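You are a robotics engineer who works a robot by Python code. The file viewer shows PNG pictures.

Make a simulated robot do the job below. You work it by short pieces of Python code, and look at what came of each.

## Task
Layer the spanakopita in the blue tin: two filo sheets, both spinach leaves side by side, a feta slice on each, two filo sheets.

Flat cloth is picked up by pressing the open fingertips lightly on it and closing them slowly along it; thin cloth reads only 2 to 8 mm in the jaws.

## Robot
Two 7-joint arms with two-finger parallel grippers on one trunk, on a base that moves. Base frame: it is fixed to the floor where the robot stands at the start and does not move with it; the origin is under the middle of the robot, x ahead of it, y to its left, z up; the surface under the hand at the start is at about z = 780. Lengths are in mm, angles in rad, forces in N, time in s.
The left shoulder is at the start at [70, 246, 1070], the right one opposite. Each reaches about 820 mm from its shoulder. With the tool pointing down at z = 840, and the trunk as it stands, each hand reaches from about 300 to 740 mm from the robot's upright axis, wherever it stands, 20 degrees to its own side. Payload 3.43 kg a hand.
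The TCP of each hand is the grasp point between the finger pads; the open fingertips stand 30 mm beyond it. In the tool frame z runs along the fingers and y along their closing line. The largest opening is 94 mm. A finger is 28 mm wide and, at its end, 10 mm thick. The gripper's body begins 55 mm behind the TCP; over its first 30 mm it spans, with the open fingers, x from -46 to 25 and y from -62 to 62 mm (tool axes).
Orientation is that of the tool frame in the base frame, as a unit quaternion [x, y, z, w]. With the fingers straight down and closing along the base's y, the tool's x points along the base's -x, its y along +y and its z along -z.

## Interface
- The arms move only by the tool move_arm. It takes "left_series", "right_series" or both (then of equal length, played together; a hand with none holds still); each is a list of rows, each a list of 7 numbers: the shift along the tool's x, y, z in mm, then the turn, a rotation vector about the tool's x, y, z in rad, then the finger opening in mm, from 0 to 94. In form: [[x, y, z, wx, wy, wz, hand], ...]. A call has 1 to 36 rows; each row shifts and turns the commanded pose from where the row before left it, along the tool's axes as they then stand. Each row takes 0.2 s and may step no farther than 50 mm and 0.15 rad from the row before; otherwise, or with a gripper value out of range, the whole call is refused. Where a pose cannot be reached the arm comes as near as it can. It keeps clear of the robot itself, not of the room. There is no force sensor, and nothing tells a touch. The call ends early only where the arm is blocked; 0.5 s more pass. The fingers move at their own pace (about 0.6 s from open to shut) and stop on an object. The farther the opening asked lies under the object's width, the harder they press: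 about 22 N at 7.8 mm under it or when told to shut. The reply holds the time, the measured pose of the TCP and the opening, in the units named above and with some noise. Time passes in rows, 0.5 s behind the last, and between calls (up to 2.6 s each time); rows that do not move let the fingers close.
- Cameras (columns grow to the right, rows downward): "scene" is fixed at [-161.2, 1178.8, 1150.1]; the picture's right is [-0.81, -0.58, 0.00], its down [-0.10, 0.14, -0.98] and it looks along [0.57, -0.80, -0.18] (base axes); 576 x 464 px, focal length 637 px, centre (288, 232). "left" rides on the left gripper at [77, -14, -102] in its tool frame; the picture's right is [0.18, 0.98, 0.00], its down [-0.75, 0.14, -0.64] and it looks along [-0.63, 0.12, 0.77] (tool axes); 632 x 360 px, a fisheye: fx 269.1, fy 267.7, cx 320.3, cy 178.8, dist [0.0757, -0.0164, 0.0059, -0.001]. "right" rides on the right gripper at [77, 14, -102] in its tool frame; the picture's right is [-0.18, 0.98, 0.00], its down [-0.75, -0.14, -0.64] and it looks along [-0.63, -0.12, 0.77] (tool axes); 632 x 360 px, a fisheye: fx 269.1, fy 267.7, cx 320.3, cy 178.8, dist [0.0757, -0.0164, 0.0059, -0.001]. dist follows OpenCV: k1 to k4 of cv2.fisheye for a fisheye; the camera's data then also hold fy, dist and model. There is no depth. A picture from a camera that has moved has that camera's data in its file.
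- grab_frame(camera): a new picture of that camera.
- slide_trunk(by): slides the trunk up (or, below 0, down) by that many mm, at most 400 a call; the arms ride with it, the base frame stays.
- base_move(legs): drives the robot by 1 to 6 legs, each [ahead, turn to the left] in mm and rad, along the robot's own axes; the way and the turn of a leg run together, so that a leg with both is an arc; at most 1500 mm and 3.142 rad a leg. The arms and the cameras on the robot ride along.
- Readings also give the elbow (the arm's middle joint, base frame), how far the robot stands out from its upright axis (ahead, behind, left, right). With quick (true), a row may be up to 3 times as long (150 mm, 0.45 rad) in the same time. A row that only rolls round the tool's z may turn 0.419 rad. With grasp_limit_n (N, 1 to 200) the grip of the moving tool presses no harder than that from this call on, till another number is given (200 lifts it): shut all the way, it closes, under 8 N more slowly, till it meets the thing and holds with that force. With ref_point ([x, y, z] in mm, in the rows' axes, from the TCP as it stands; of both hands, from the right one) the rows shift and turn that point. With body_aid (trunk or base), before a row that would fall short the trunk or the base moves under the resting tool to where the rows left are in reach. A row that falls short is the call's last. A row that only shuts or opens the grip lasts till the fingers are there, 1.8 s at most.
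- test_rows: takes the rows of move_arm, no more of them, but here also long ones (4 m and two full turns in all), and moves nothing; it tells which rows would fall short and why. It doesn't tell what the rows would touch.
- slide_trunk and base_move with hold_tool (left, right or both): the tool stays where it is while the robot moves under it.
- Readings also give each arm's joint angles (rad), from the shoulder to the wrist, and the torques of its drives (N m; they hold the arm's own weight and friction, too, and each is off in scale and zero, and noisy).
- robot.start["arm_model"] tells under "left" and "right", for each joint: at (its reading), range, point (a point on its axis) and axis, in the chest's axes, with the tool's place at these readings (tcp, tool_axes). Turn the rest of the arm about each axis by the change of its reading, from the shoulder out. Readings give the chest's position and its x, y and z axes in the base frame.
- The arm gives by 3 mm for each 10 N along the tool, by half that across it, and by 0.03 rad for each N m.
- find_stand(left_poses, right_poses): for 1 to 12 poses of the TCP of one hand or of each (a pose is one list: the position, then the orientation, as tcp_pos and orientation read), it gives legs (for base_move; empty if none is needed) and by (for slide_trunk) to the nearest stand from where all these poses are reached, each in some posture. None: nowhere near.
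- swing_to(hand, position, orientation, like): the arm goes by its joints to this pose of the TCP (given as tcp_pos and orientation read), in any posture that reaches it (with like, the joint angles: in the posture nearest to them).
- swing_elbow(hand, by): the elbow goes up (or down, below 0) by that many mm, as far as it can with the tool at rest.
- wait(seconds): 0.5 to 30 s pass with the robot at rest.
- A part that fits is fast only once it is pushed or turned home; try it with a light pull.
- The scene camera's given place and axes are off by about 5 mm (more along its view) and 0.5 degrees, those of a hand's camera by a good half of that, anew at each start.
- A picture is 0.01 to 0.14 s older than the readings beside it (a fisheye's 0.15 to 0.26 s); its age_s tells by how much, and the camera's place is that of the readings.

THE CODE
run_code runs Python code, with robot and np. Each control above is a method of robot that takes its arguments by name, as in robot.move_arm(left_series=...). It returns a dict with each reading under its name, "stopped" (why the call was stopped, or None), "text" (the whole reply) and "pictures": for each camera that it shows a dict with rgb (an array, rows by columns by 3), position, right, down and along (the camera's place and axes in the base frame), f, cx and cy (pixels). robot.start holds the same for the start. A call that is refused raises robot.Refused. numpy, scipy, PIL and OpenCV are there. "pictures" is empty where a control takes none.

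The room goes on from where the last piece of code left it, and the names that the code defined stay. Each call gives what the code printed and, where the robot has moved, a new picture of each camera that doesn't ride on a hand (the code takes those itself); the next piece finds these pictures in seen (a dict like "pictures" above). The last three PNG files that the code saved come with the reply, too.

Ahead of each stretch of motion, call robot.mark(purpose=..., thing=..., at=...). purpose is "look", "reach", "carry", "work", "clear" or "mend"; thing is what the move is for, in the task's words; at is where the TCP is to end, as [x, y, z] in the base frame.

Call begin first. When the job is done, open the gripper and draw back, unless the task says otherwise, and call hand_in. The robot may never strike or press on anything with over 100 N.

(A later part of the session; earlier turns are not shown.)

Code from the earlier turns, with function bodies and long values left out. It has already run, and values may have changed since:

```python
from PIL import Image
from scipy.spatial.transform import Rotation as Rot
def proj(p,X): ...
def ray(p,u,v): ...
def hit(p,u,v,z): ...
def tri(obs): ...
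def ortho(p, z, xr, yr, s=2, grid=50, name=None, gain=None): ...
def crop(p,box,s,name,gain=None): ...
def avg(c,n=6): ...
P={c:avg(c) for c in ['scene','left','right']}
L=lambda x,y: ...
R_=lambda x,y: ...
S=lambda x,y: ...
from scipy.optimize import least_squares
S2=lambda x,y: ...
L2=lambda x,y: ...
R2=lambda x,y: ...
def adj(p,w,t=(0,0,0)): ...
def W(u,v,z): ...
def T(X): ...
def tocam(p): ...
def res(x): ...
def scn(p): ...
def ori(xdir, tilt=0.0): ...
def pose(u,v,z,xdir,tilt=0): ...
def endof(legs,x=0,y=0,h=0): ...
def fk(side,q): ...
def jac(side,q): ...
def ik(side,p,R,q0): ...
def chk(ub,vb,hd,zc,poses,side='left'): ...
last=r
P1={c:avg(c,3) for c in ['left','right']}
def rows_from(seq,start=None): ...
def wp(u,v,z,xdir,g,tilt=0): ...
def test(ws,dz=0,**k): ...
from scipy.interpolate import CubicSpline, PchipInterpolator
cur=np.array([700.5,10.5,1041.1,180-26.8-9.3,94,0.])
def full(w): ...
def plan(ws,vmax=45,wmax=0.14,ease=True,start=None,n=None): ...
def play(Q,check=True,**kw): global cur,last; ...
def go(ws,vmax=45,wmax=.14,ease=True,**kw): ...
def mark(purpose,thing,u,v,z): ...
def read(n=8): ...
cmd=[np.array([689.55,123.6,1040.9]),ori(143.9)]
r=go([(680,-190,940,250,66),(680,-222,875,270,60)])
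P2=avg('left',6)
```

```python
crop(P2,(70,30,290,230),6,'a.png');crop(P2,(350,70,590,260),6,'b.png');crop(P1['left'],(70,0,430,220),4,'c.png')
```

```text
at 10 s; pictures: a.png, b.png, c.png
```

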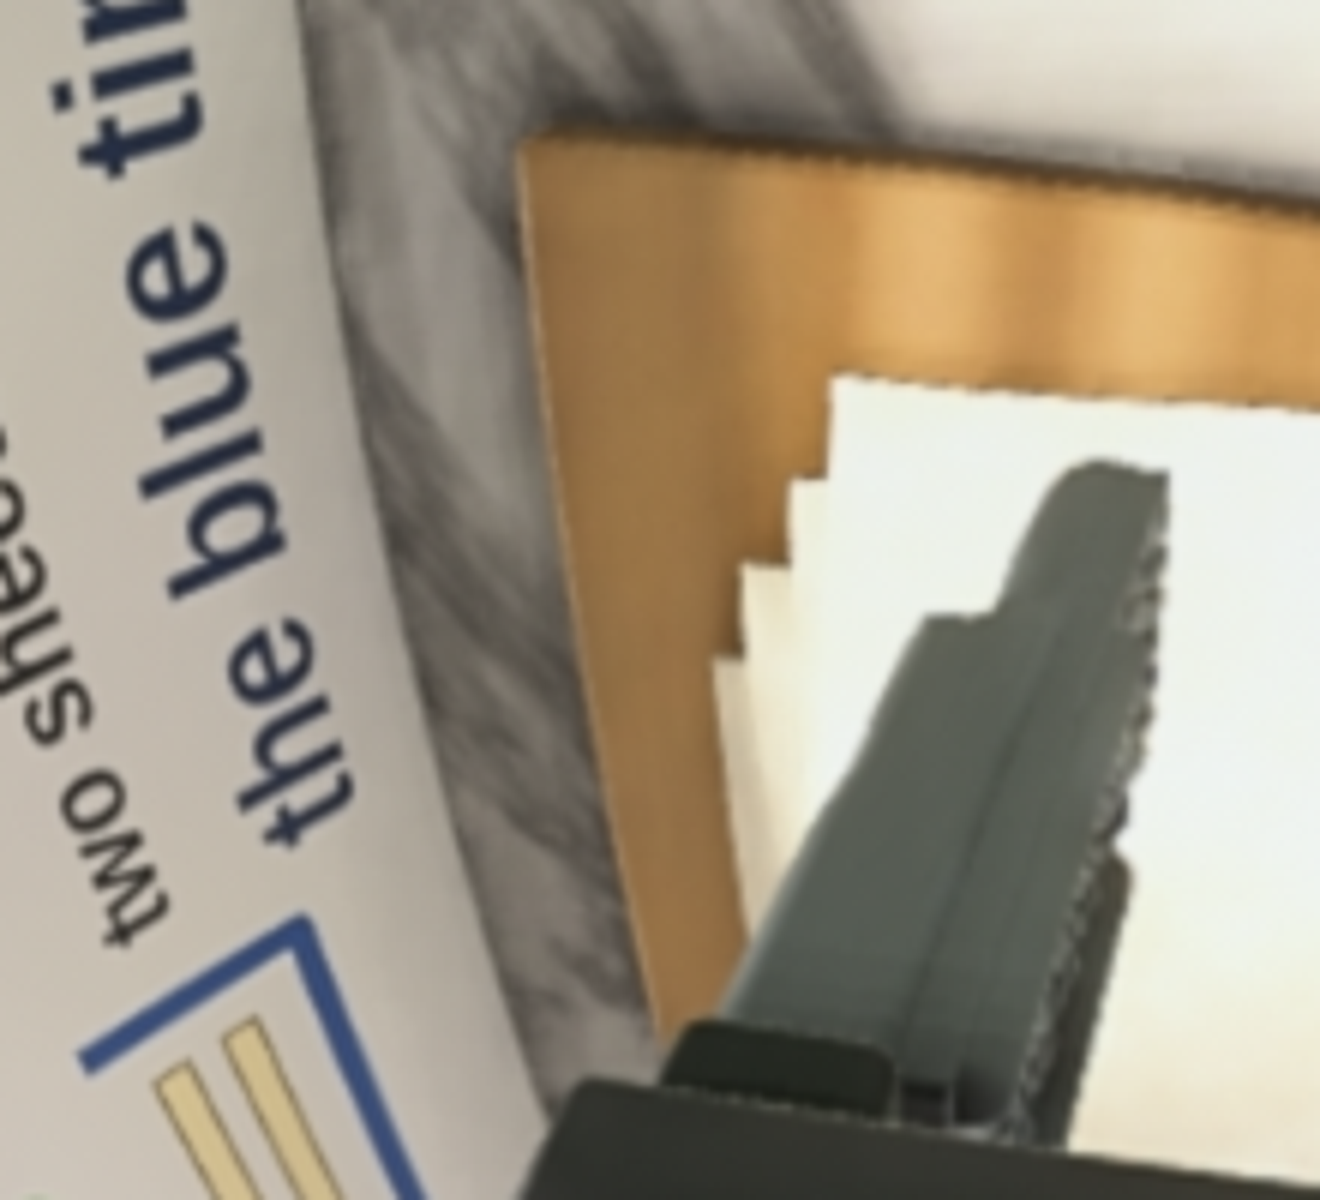

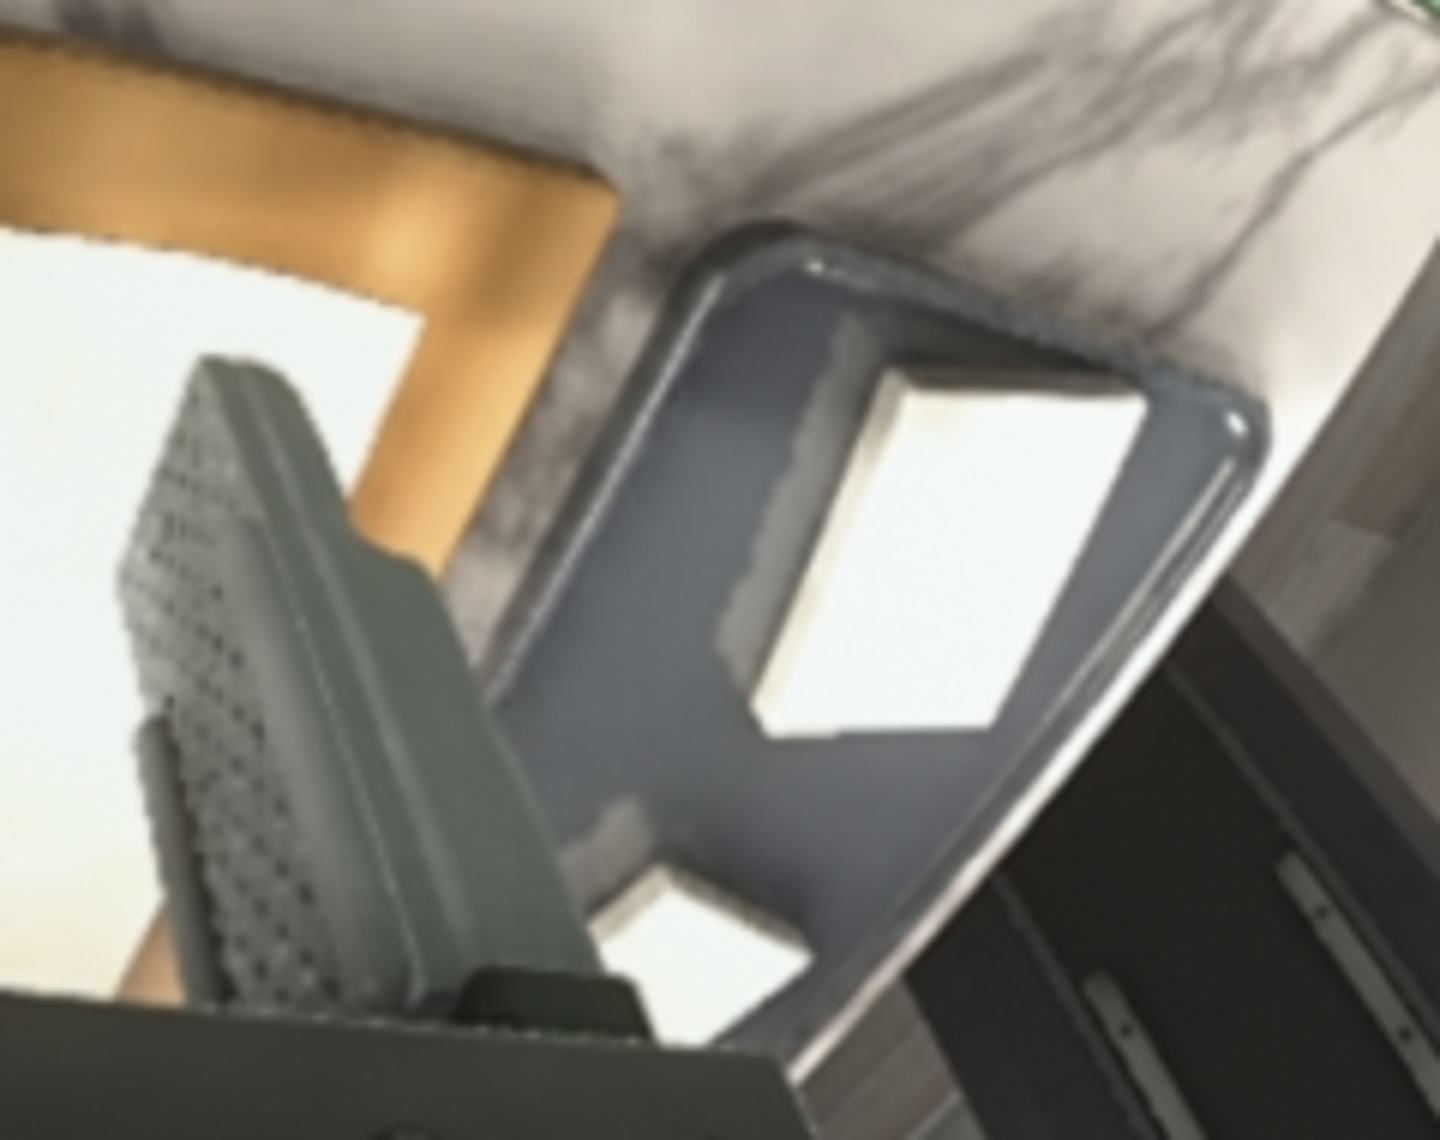

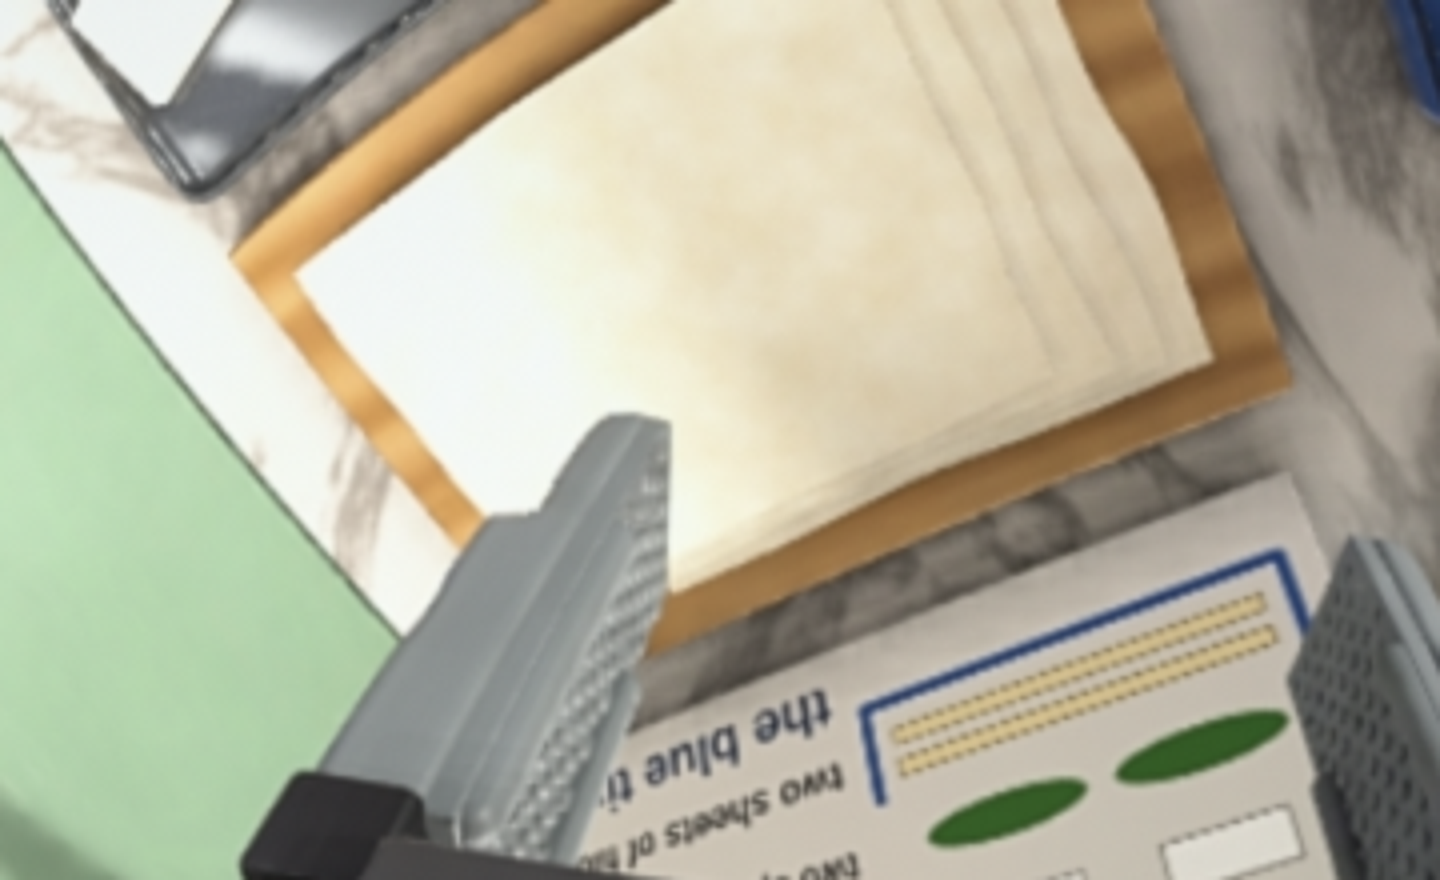

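```python
def px(o,s): return lambda x,y:(o[0]+x/s-.5,o[1]+y/s-.5)
a2=px((70,30),6);b2=px((350,70),6);c1=px((70,0),4);l0=px((10,20),6);r0=px((270,0),4);h2=px((0,0),2)
views={'L0':('l',P['left']),'R0':('r',P['right']),'L1':('l',P1['left']),'R1':('r',P1['right']),'L2':('l',P2)}
OBS={
'b nr':{'L0':l0(233,655),'R0':r0(178,458),'L1':c1(230,260),'L2':b2(620,197),'R1':h2(887,36)},
'b fr':{'L0':l0(505,1138),'R0':r0(320,800),'L2':a2(519,148),'R1':h2(1007,221)},
'b nl':{'L0':l0(1020,590),'R0':r0(858,262)},
'b fl':{'R0':r0(862,652),'L1':c1(1293,384)},
's1 nr':{'L0':l0(292,710),'R0':r0(240,487),'L1':c1(295,274),'L2':b2(425,319),'R1':h2(925,42)},
's1 fr':{'L0':l0(497,1065),'R0':r0(342,738),'L2':a2(832,376),'R1':h2(1011,177)},
's2 fr':{'L0':l0(530,1080),'R0':r0(372,741),'L2':a2(790,480)},
's3 fr':{'L0':l0(567,1100),'R0':r0(403,743),'L2':a2(742,563)},
's4 fr':{'L0':l0(608,1112),'R0':r0(435,744),'L2':a2(713,658)},
's1 nl':{'L0':l0(805,682),'R0':r0(730,344)},
'f2 fr':{'L0':l0(175,492),'R0':r0(160,331),'L1':c1(160,104),'L2':b2(905,392)},
'f2 nr':{'L0':l0(103,360),'R0':r0(90,238),'L2':b2(1147,402)},
'f2 nl':{'L0':l0(208,277),'R0':r0(235,138),'L2':b2(992,727)},
'f2 fl':{'L0':l0(287,423),'R0':r0(303,242),'L2':b2(770,738)},
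'f1 nr':{'L0':l0(345,228),'R0':r0(397,76),'L2':b2(812,962)},
'f1 fr':{'L0':l0(362,390),'R0':r0(392,203),'L2':b2(672,895)},
'f1 nl':{'L0':l0(545,262),'R0':r0(577,85)},'f1 fl':{'L0':l0(548,440),'R0':r0(562,211)},
'br r':{'R0':r0(545,828),'L1':c1(860,709),'L2':a2(303,911),'R1':h2(1118,194)},
'br r2':{'L1':c1(881,805),'L2':a2(83,1066),'R1':h2(1146,227)},
'br l':{'L1':c1(1282,547),'R1':h2(1230,101)},
}
def camfix(p,x):  # x: rotation and shift in the camera's own axes
    B=np.stack([p['right'],p['down'],p['along']],1); return adj(p,B@x[:3],B@x[3:6])
tipobs=[(94,-1,c1(669,424)),(94,1,c1(1352,538)),(60,-1,a2(1169,472)),(60,1,b2(200,356))]
def toolcam():
    p=P['left']; R=Rot.from_quat(robot.start['left_orientation']); q=dict(p)
    for k in ['right','down','along']: q[k]=R.inv().apply(p[k])
    q['position']=np.array([77,-14,-102.]); return q
TC=toolcam()
for g,sg,uv in tipobs: print(g,sg,np.round(uv,1),proj(TC,[14,sg*g/2,30]).round(1))
def bundle():
    names=list(OBS); vn=list(views)
    X0=np.array([tri([(views[v][1],*uv) for v,uv in OBS[n].items()])[0] for n in names])
    def unpack(x): return x[:6],x[6:12],x[12:12+6*len(vn)].reshape(-1,6),x[12+6*len(vn):].reshape(-1,3)
    def res(x):
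        hl,hr,dv,X=unpack(x); cams={v:camfix(views[v][1],(hl if views[v][0]=='l' else hr)+dv[i]) for i,v in enumerate(vn)}
        o=[(proj(cams[v],X[i])-uv)/.5 for i,n in enumerate(names) for v,uv in OBS[n].items()]
        o+=[hl[:3]/.005,hl[3:]/2.5,hr[:3]/.005,hr[3:]/2.5,(dv[:,:3]/.0012).ravel(),(dv[:,3:]/.4).ravel()]
        return np.concatenate(o)
    s=least_squares(res,np.r_[np.zeros(12+6*len(vn)),X0.ravel()],x_scale='jac',loss='soft_l1')
    hl,hr,dv,X=unpack(s.x); C=np.linalg.inv(s.jac.T@s.jac); sd=np.sqrt(np.diag(C))
    print('hl',hl.round(4),sd[:6].round(4),'hr',hr.round(4),'rms',np.sqrt(np.mean(s.fun**2)))
    for n,x,e in zip(names,X,unpack(sd)[3]): print(n,T(x).round(1),e.round(1))
    return hl,hr
HL,HR=bundle()
for g,sg,uv in tipobs: print(g,sg,np.round(uv,1),proj(camfix(TC,HL),[14,sg*g/2,30]).round(1))
```

```text
94 -1 [236.8 105.5] [238.3 100.3]
94 1 [407.5 134. ] [405.6 128.4]
60 -1 [264.3 108.2] [269.4 104.5]
60 1 [382.8 128.8] [377.7 122.8]
hl [-0.0032  0.0015 -0.0004  0.1404 -0.1575 -0.205 ] [0.0035 0.0022 0.002  1.0961 1.6393 1.6391] hr [-3.0000e-04 -2.1000e-03  6.0000e-03  3.2798e+00  1.0412e+00  9.3500e-01] rms 0.539508288199228
b nr [ 577.3 -242.3  791.9] [0.9 0.9 2.2]
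b fr [ 802.4 -242.4  793.8] [1.1 0.9 2.5]
b nl [578.5  77.  789.4] [1.2 0.9 2.5]
b fl [799.8  74.1 797.7] [2.2 1.4 4.4]
s1 nr [ 598.9 -220.4  795.5] [0.8 0.8 2.2]
s1 fr [ 760.7 -217.   795.6] [0.9 0.9 2.4]
s2 fr [ 766.6 -202.4  796.8] [0.9 1.  2.4]
s3 fr [ 774.9 -188.2  795.6] [0.9 1.  2.4]
s4 fr [ 781.4 -171.6  794.6] [0.9 1.  2.4]
s1 nl [597.9   7.  799. ] [1.1 1.  2.4]
f2 fr [ 517.9 -226.9  793.8] [1.  0.9 2.2]
f2 nr [ 470.5 -237.9  794.5] [1.1 1.  2.2]
f2 nl [ 454.3 -170.4  794.2] [1.1 1.  2.2]
f2 fl [ 502.3 -159.6  794.2] [1.  1.  2.2]
f1 nr [ 451.7 -104.8  794.2] [1.1 1.1 2.2]
f1 fr [ 498.3 -120.3  794.4] [1.  1.1 2.3]
f1 nl [473.1 -37.6 793.3] [1.  1.1 2.3]
f1 fl [520.9 -55.3 795.2] [1.  1.  2.4]
br r [ 853.5 -125.   811.6] [1.  1.  2.3]
br r2 [ 873.6 -123.7  849.4] [1.  1.  2.2]
br l [850.8  50.4 814.7] [2.  1.2 3.3]
94 -1 [236.8 105.5] [237.8  99.8]
94 1 [407.5 134. ] [404.9 127.9]
60 -1 [264.3 108.2] [268.8 104. ]
60 1 [382.8 128.8] [377.  122.3]
at 10 s; pictures: none, as the robot has not moved
```

```python
def lcam(n=3): return camfix(avg('left',n),HL)
mark('reach','top filo sheet',681,-221,822)
Q=[[680.3,-221.7,z,270,60,0] for z in (863,846)]+[[681,-221,z,270,60,0] for z in (833,826,823.5,822)]
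r=play(Q)
p=lcam(); crop(p,(120,20,520,260),3,'a.png'); crop(robot.grab_frame(camera='scene')['pictures']['scene'],(180,200,420,325),5,'b.png')
```

```text
t 11.2 stop None tcp [ 680.3 -220.8  824.5] cmd [ 681. -221.  822.  270.   60.    0.] rot err [-0.004 -0.002  0.002] open 60.2 tq [13.34, 1.49, -2.04, -4.66, -0.04, 0.38, 0.18]
at 11 s; pictures: scene, a.png, b.png
```

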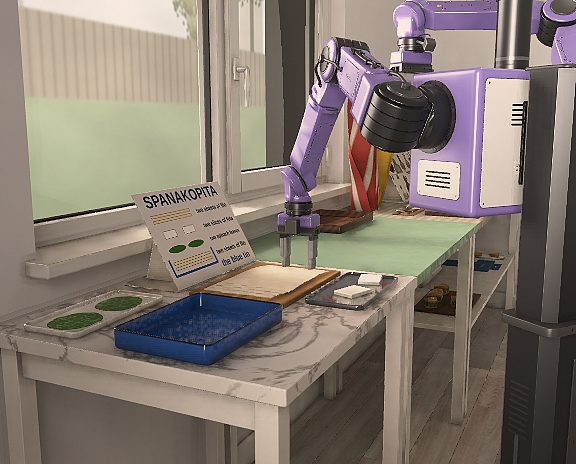

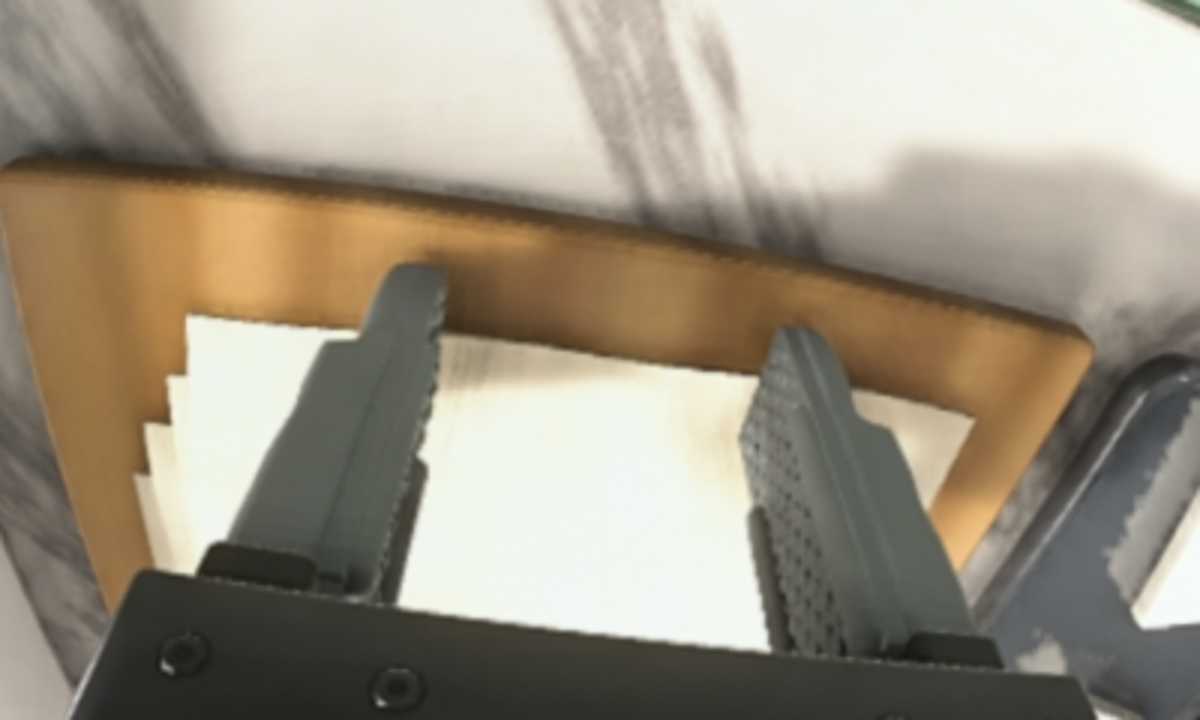

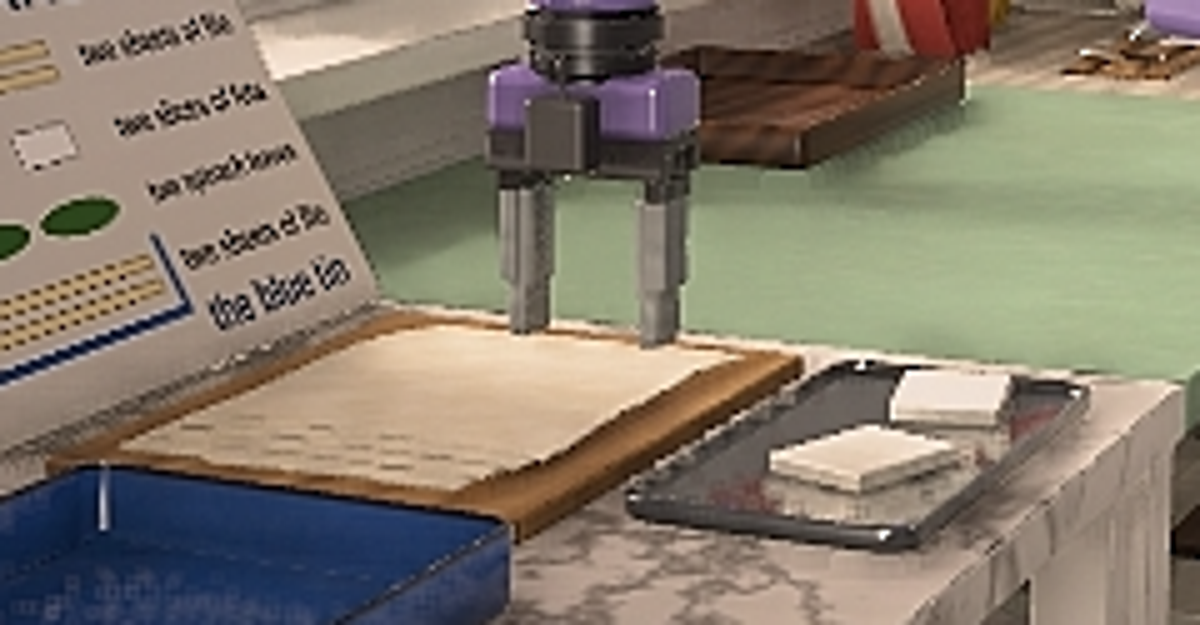

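```python
def snap(box=(120,20,520,260),sbox=(80,150,420,375),s=3,ss=4):
    global PL,PS
    PL=lcam(); PS=scn(avg('scene',3)); crop(PL,box,s,'a.png'); crop(PS,sbox,ss,'b.png')
mark('work','pinch the top filo sheet',681,-221,822)
r=play([[681,-221,822.3,270,g,0] for g in (54,47,40,33,26,19,12,6,0,0)])
snap(sbox=(180,200,420,325),ss=5)
```

```text
t 20.1 stop None tcp [ 681.3 -221.2  825. ] cmd [ 681.  -221.   822.3  270.     0.     0. ] rot err [-0.002  0.001 -0.005] open 6.4 tq [13.45, 1.33, -2.08, -3.64, -0.14, 0.21, 0.13]
at 20 s; pictures: scene, a.png, b.png
```

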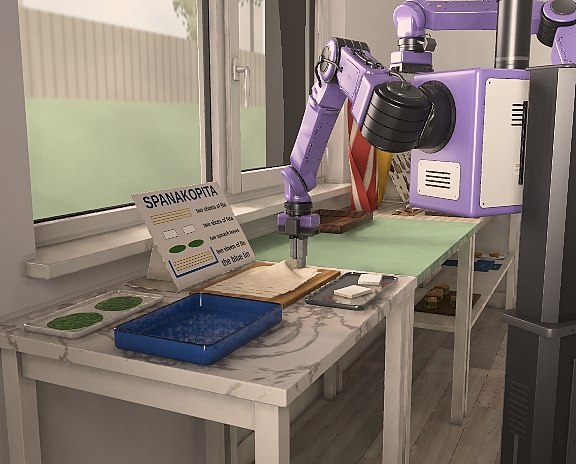

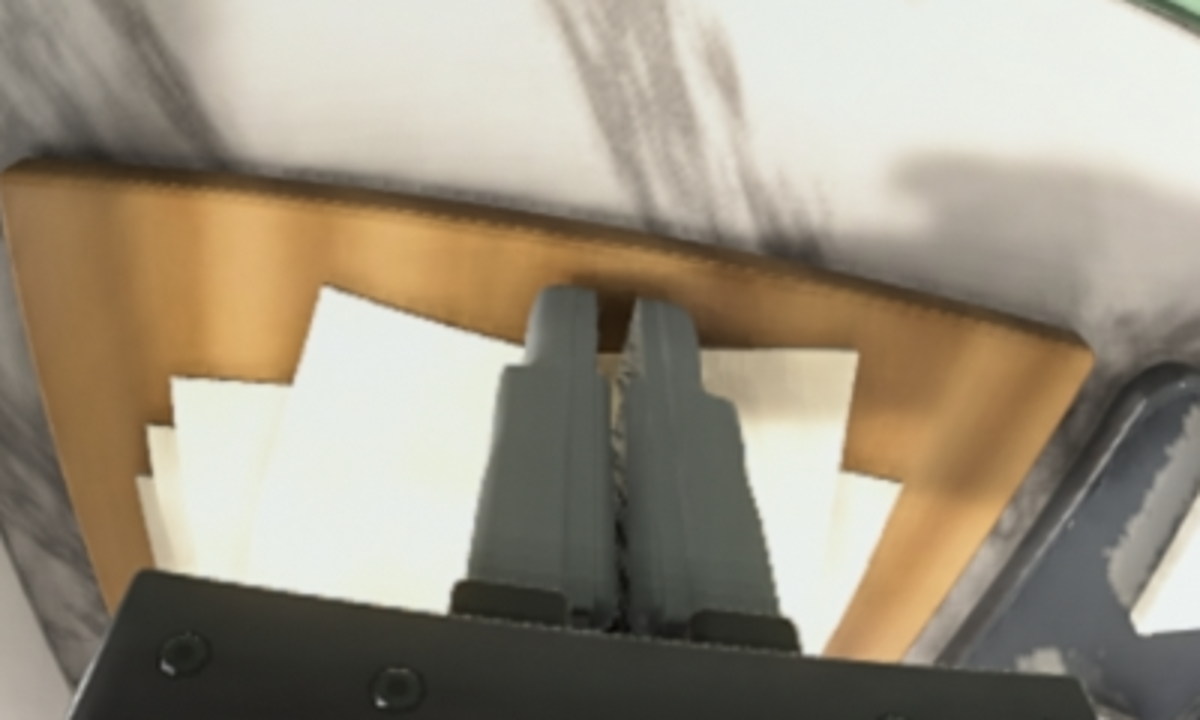

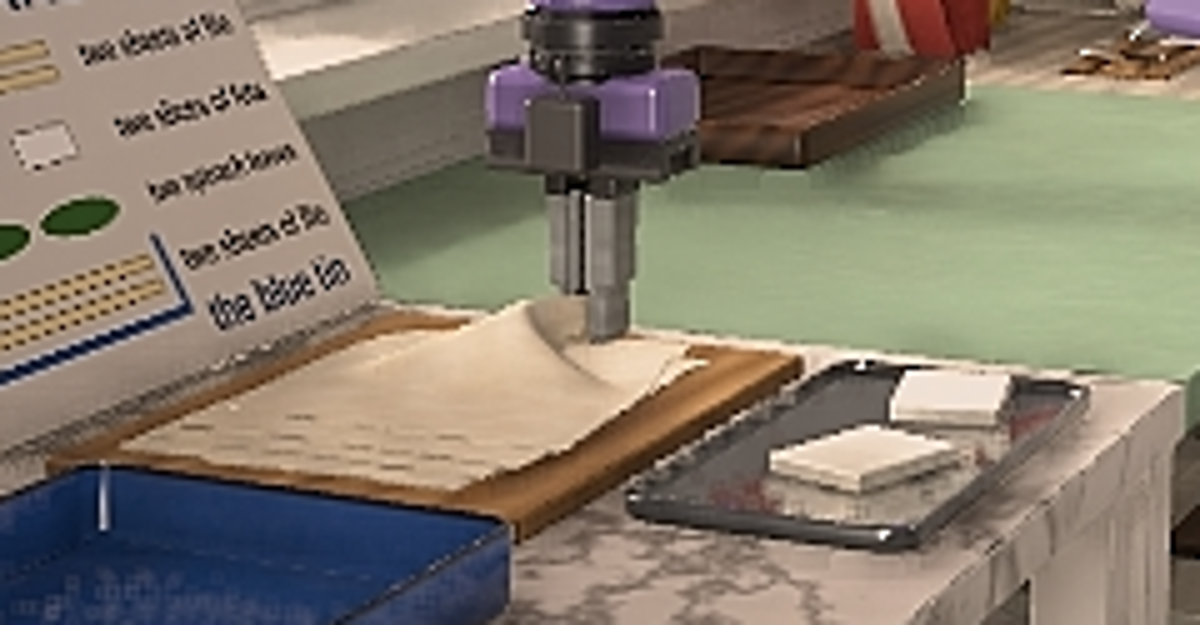

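```python
mark('carry','first filo sheet',635,160,815)
r=go([(681,-214,860,270,0),(680,-160,960,270,0),(675,-70,1030,270,0)],vmax=32)
snap(box=(0,0,632,360),s=2,sbox=(80,100,420,375))
```

```text
t 22.6 stop None tcp [ 676.3  -69.5 1030.1] cmd [ 675.  -70. 1030.  270.    0.    0.] rot err [-0.003  0.003  0.007] open 3.1 tq [10.28, -1.04, -1.79, -6.53, -0.19, 0.0, 0.22]
at 23 s; pictures: scene, a.png, b.png
```

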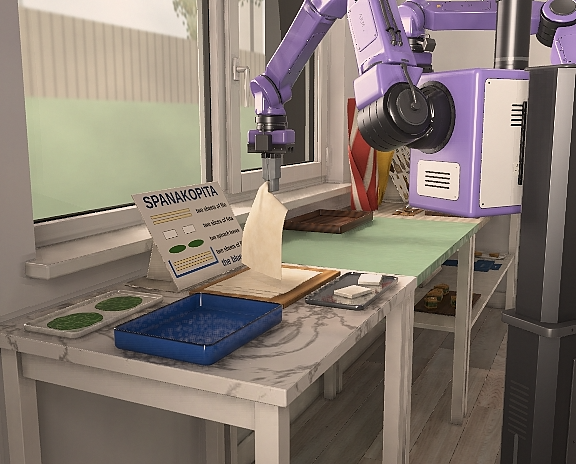

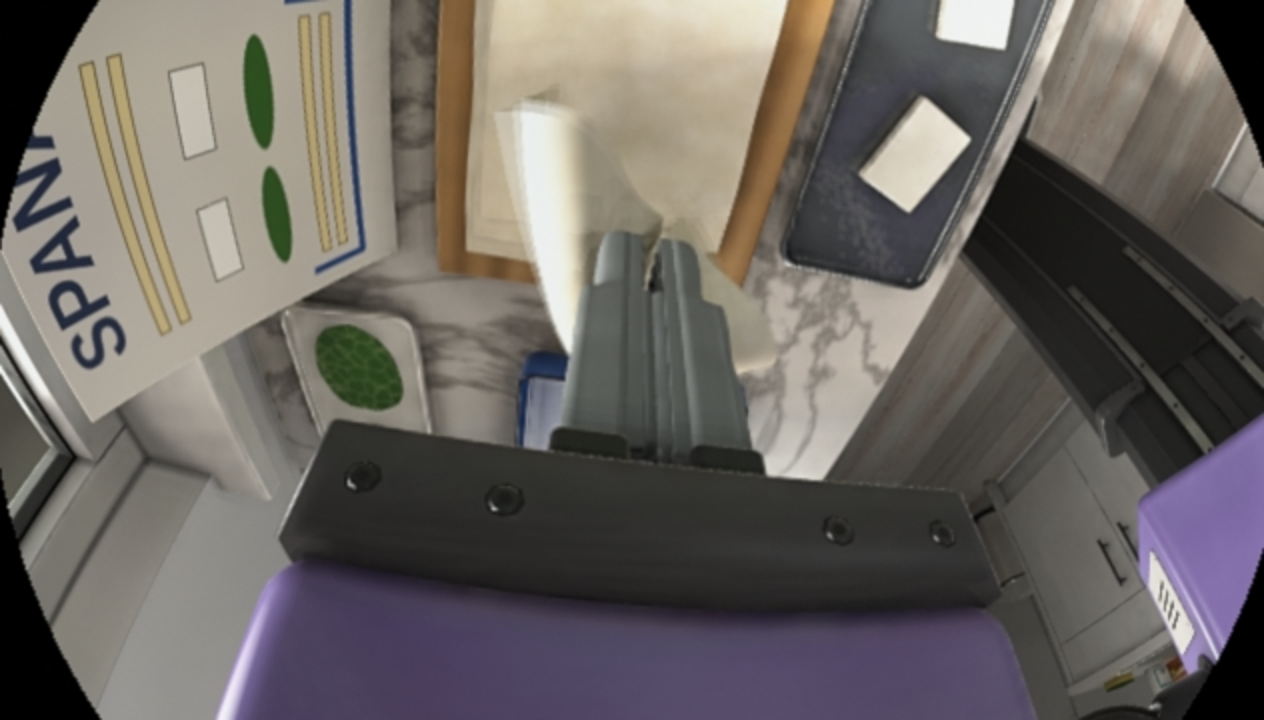

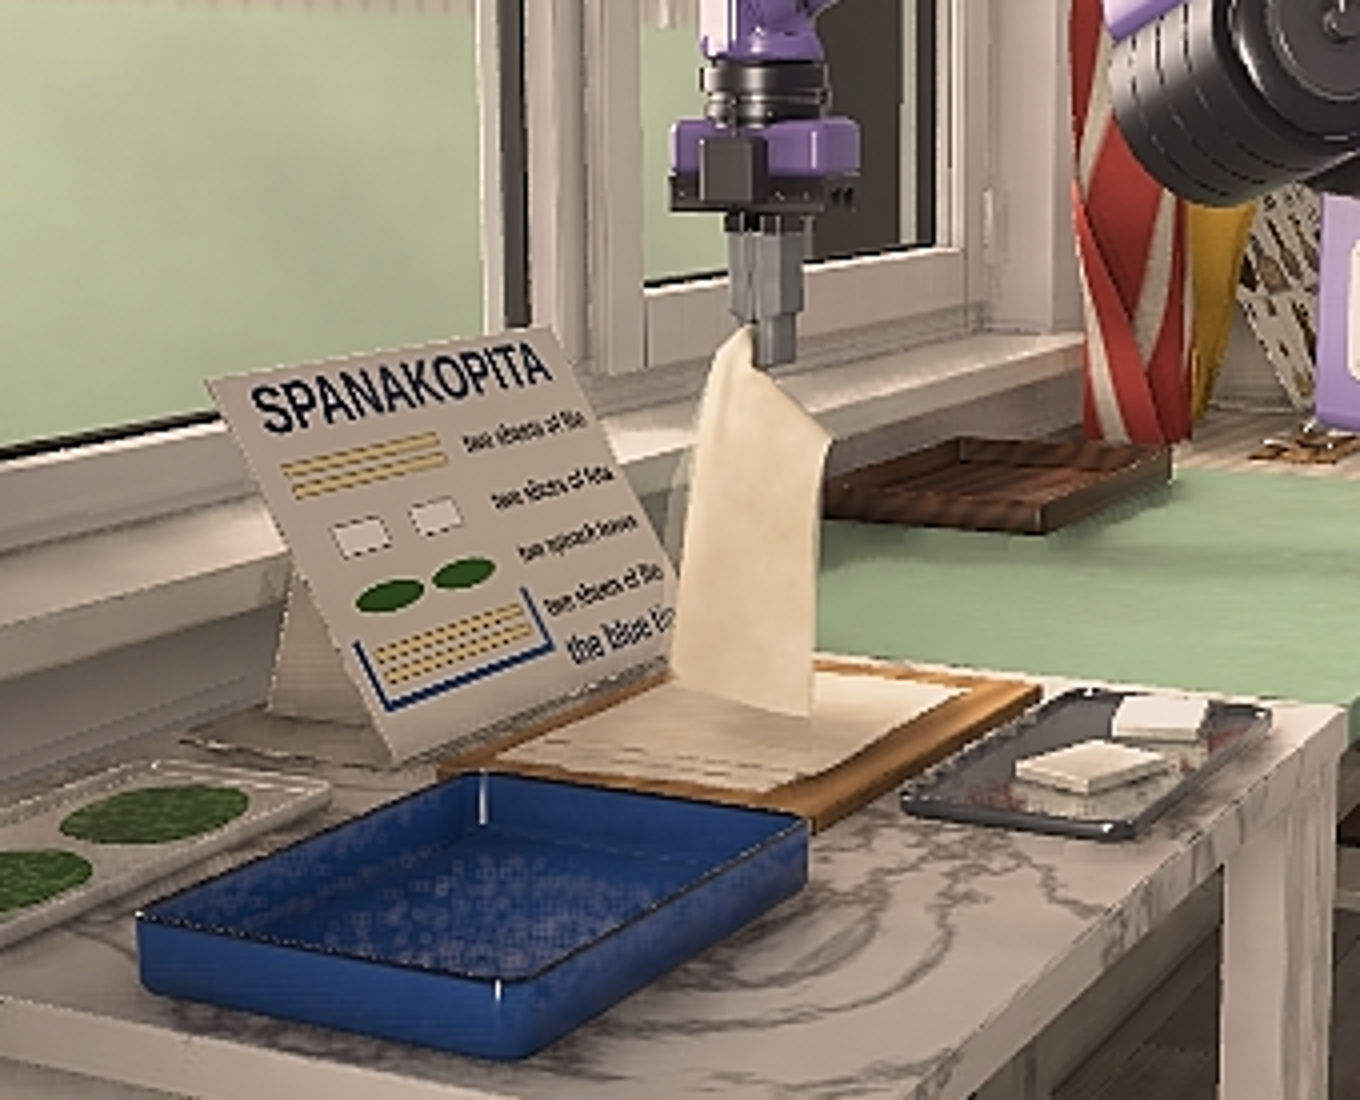

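```python
r=go([(672,-20,1072,270,0),(660,150,1082,270,0),(638,320,1075,270,0),(635,355,1050,270,0)],vmax=32)
PL=lcam(1); PS=scn(avg('scene',1)); crop(PL,(0,0,632,360),2,'a.png'); crop(PS,(40,80,380,385),4,'b.png')
```

```text
t 29.6 stop None tcp [ 636.6  354.8 1051.8] cmd [ 635.  355. 1050.  270.    0.    0.] rot err [-0.003  0.003  0.007] open 3.1 tq [3.37, -8.84, -4.38, -5.58, -0.18, 0.05, 0.17]
at 30 s; pictures: scene, a.png, b.png
```

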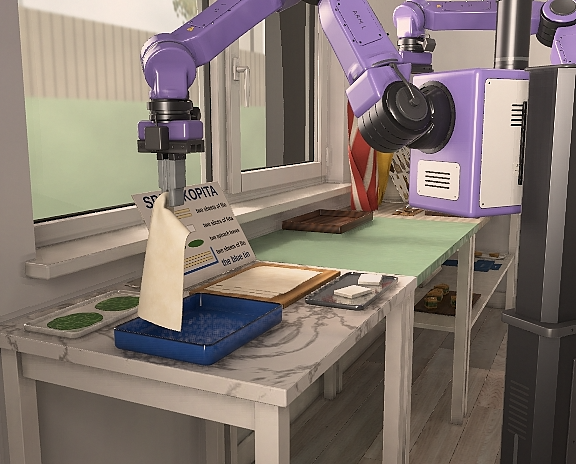

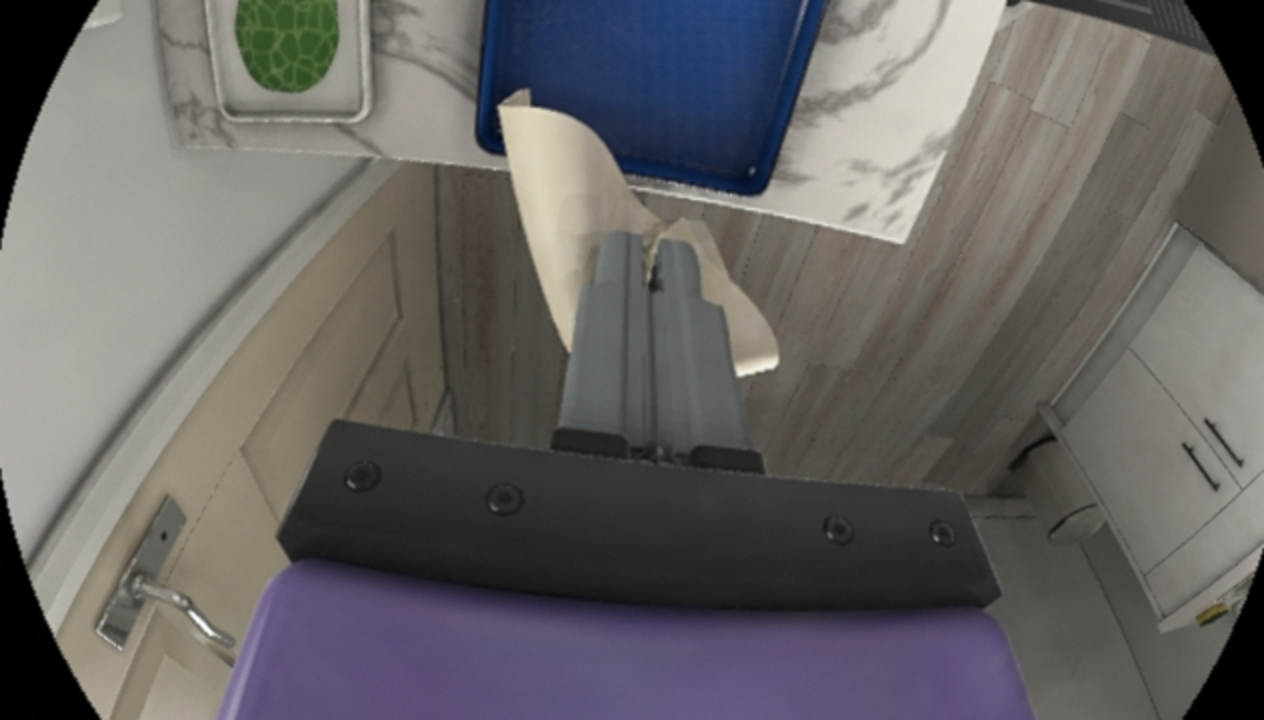

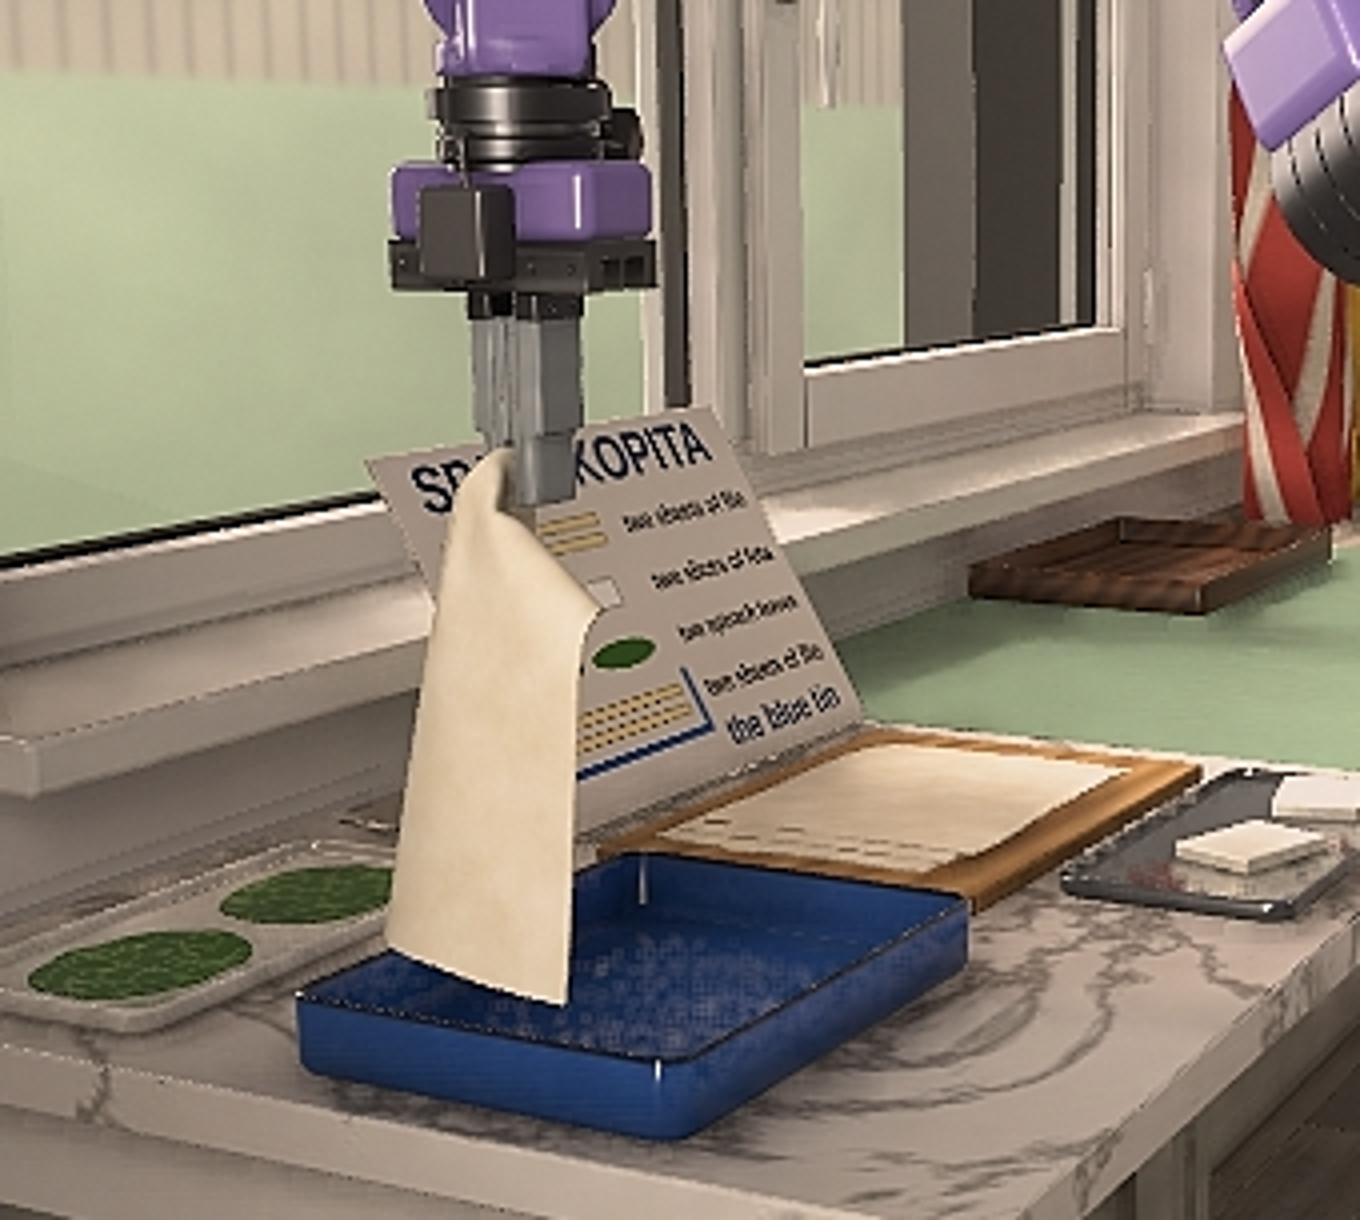

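```python
ims=[]
for i in range(3):
    PL=lcam(1); PS=scn(avg('scene',1))
    a=crop(PL,(220,20,420,200),3,'t.png'); b=crop(PS,(110,180,230,360),3,'t.png')
    ims.append(np.hstack([np.array(a),np.array(b)]))
Image.fromarray(np.vstack(ims[::2])).save('t.png')
```

```text
at 34 s; pictures: t.png
```

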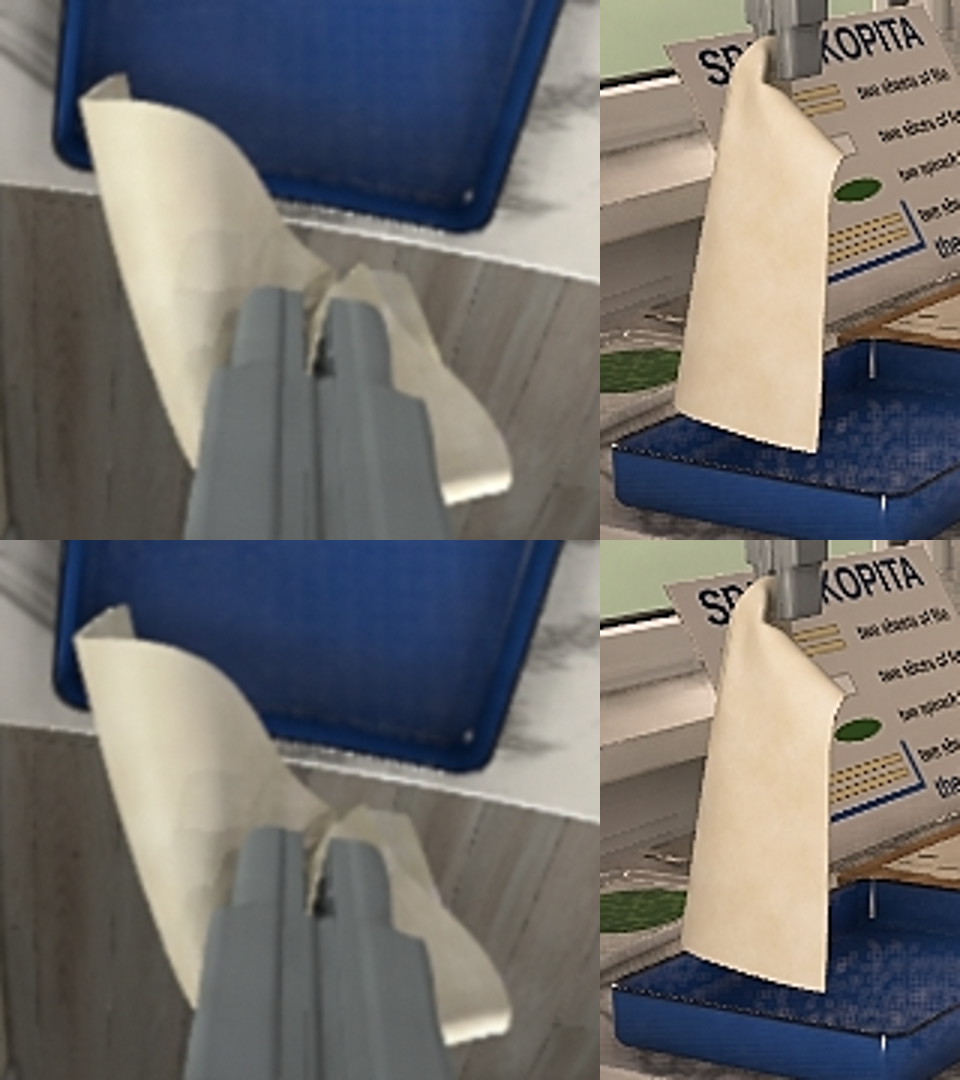

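```python
for uv in [(356.2,110.2),(340,108.5)]:
    X,e=tri([(PS,184.2,330.2),(PL,*uv)]); print(T(X).round(1),e)
for z in (800,810,820):
    print(z,'far',T(hit(PL,261.2,41.8,z)).round(),'scene left silhouette',T(hit(PS,137,317,z)).round(),'scene near',T(hit(PS,184.2,330.2,z)).round())
print(proj(PS,T.__call__(np.zeros(3))*0+W(636.6,354.8,1021.8)))
ortho(tocam(PL),815,(500,780),(240,440),3,name='a.png',grid=20)
```

```text
[575.8 413.6 839.5] [array([-0.7,  0. ]), array([ 0.8, -0.3])]
[588.8 410.8 837.4] [array([-6.7, -0.4]), array([ 7.4, -3.1])]
800 far [710. 357. 800.] scene left silhouette [766. 290. 800.] scene near [644. 316. 800.]
810 far [708. 355. 810.] scene left silhouette [745. 315. 810.] scene near [627. 340. 810.]
820 far [706. 352. 820.] scene left silhouette [724. 340. 820.] scene near [609. 365. 820.]
[169.30437041 204.32910352]
at 34 s; pictures: a.png
```

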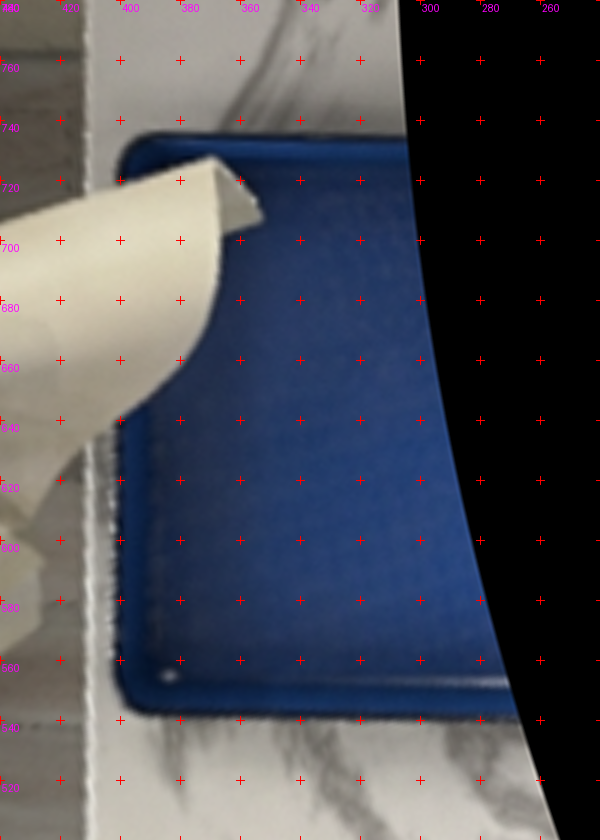

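```python
r=go([(643,378,1030,290,0),(644,368,1010,292,0),(642,320,978,286,0),(640,270,940,278,0)],vmax=18,wmax=.1)
PL=lcam(1); PS=scn(avg('scene',1)); crop(PL,(0,0,632,360),2,'a.png'); crop(PS,(60,170,320,385),5,'b.png')
```

```text
t 37.6 stop None tcp [639.4 269.9 940.4] cmd [640. 270. 940. 278.   0.   0.] rot err [-0.002  0.001  0.001] open 3.1 tq [6.66, -7.01, -4.34, -3.91, -0.14, 0.02, 0.16]
at 38 s; pictures: scene, a.png, b.png
```

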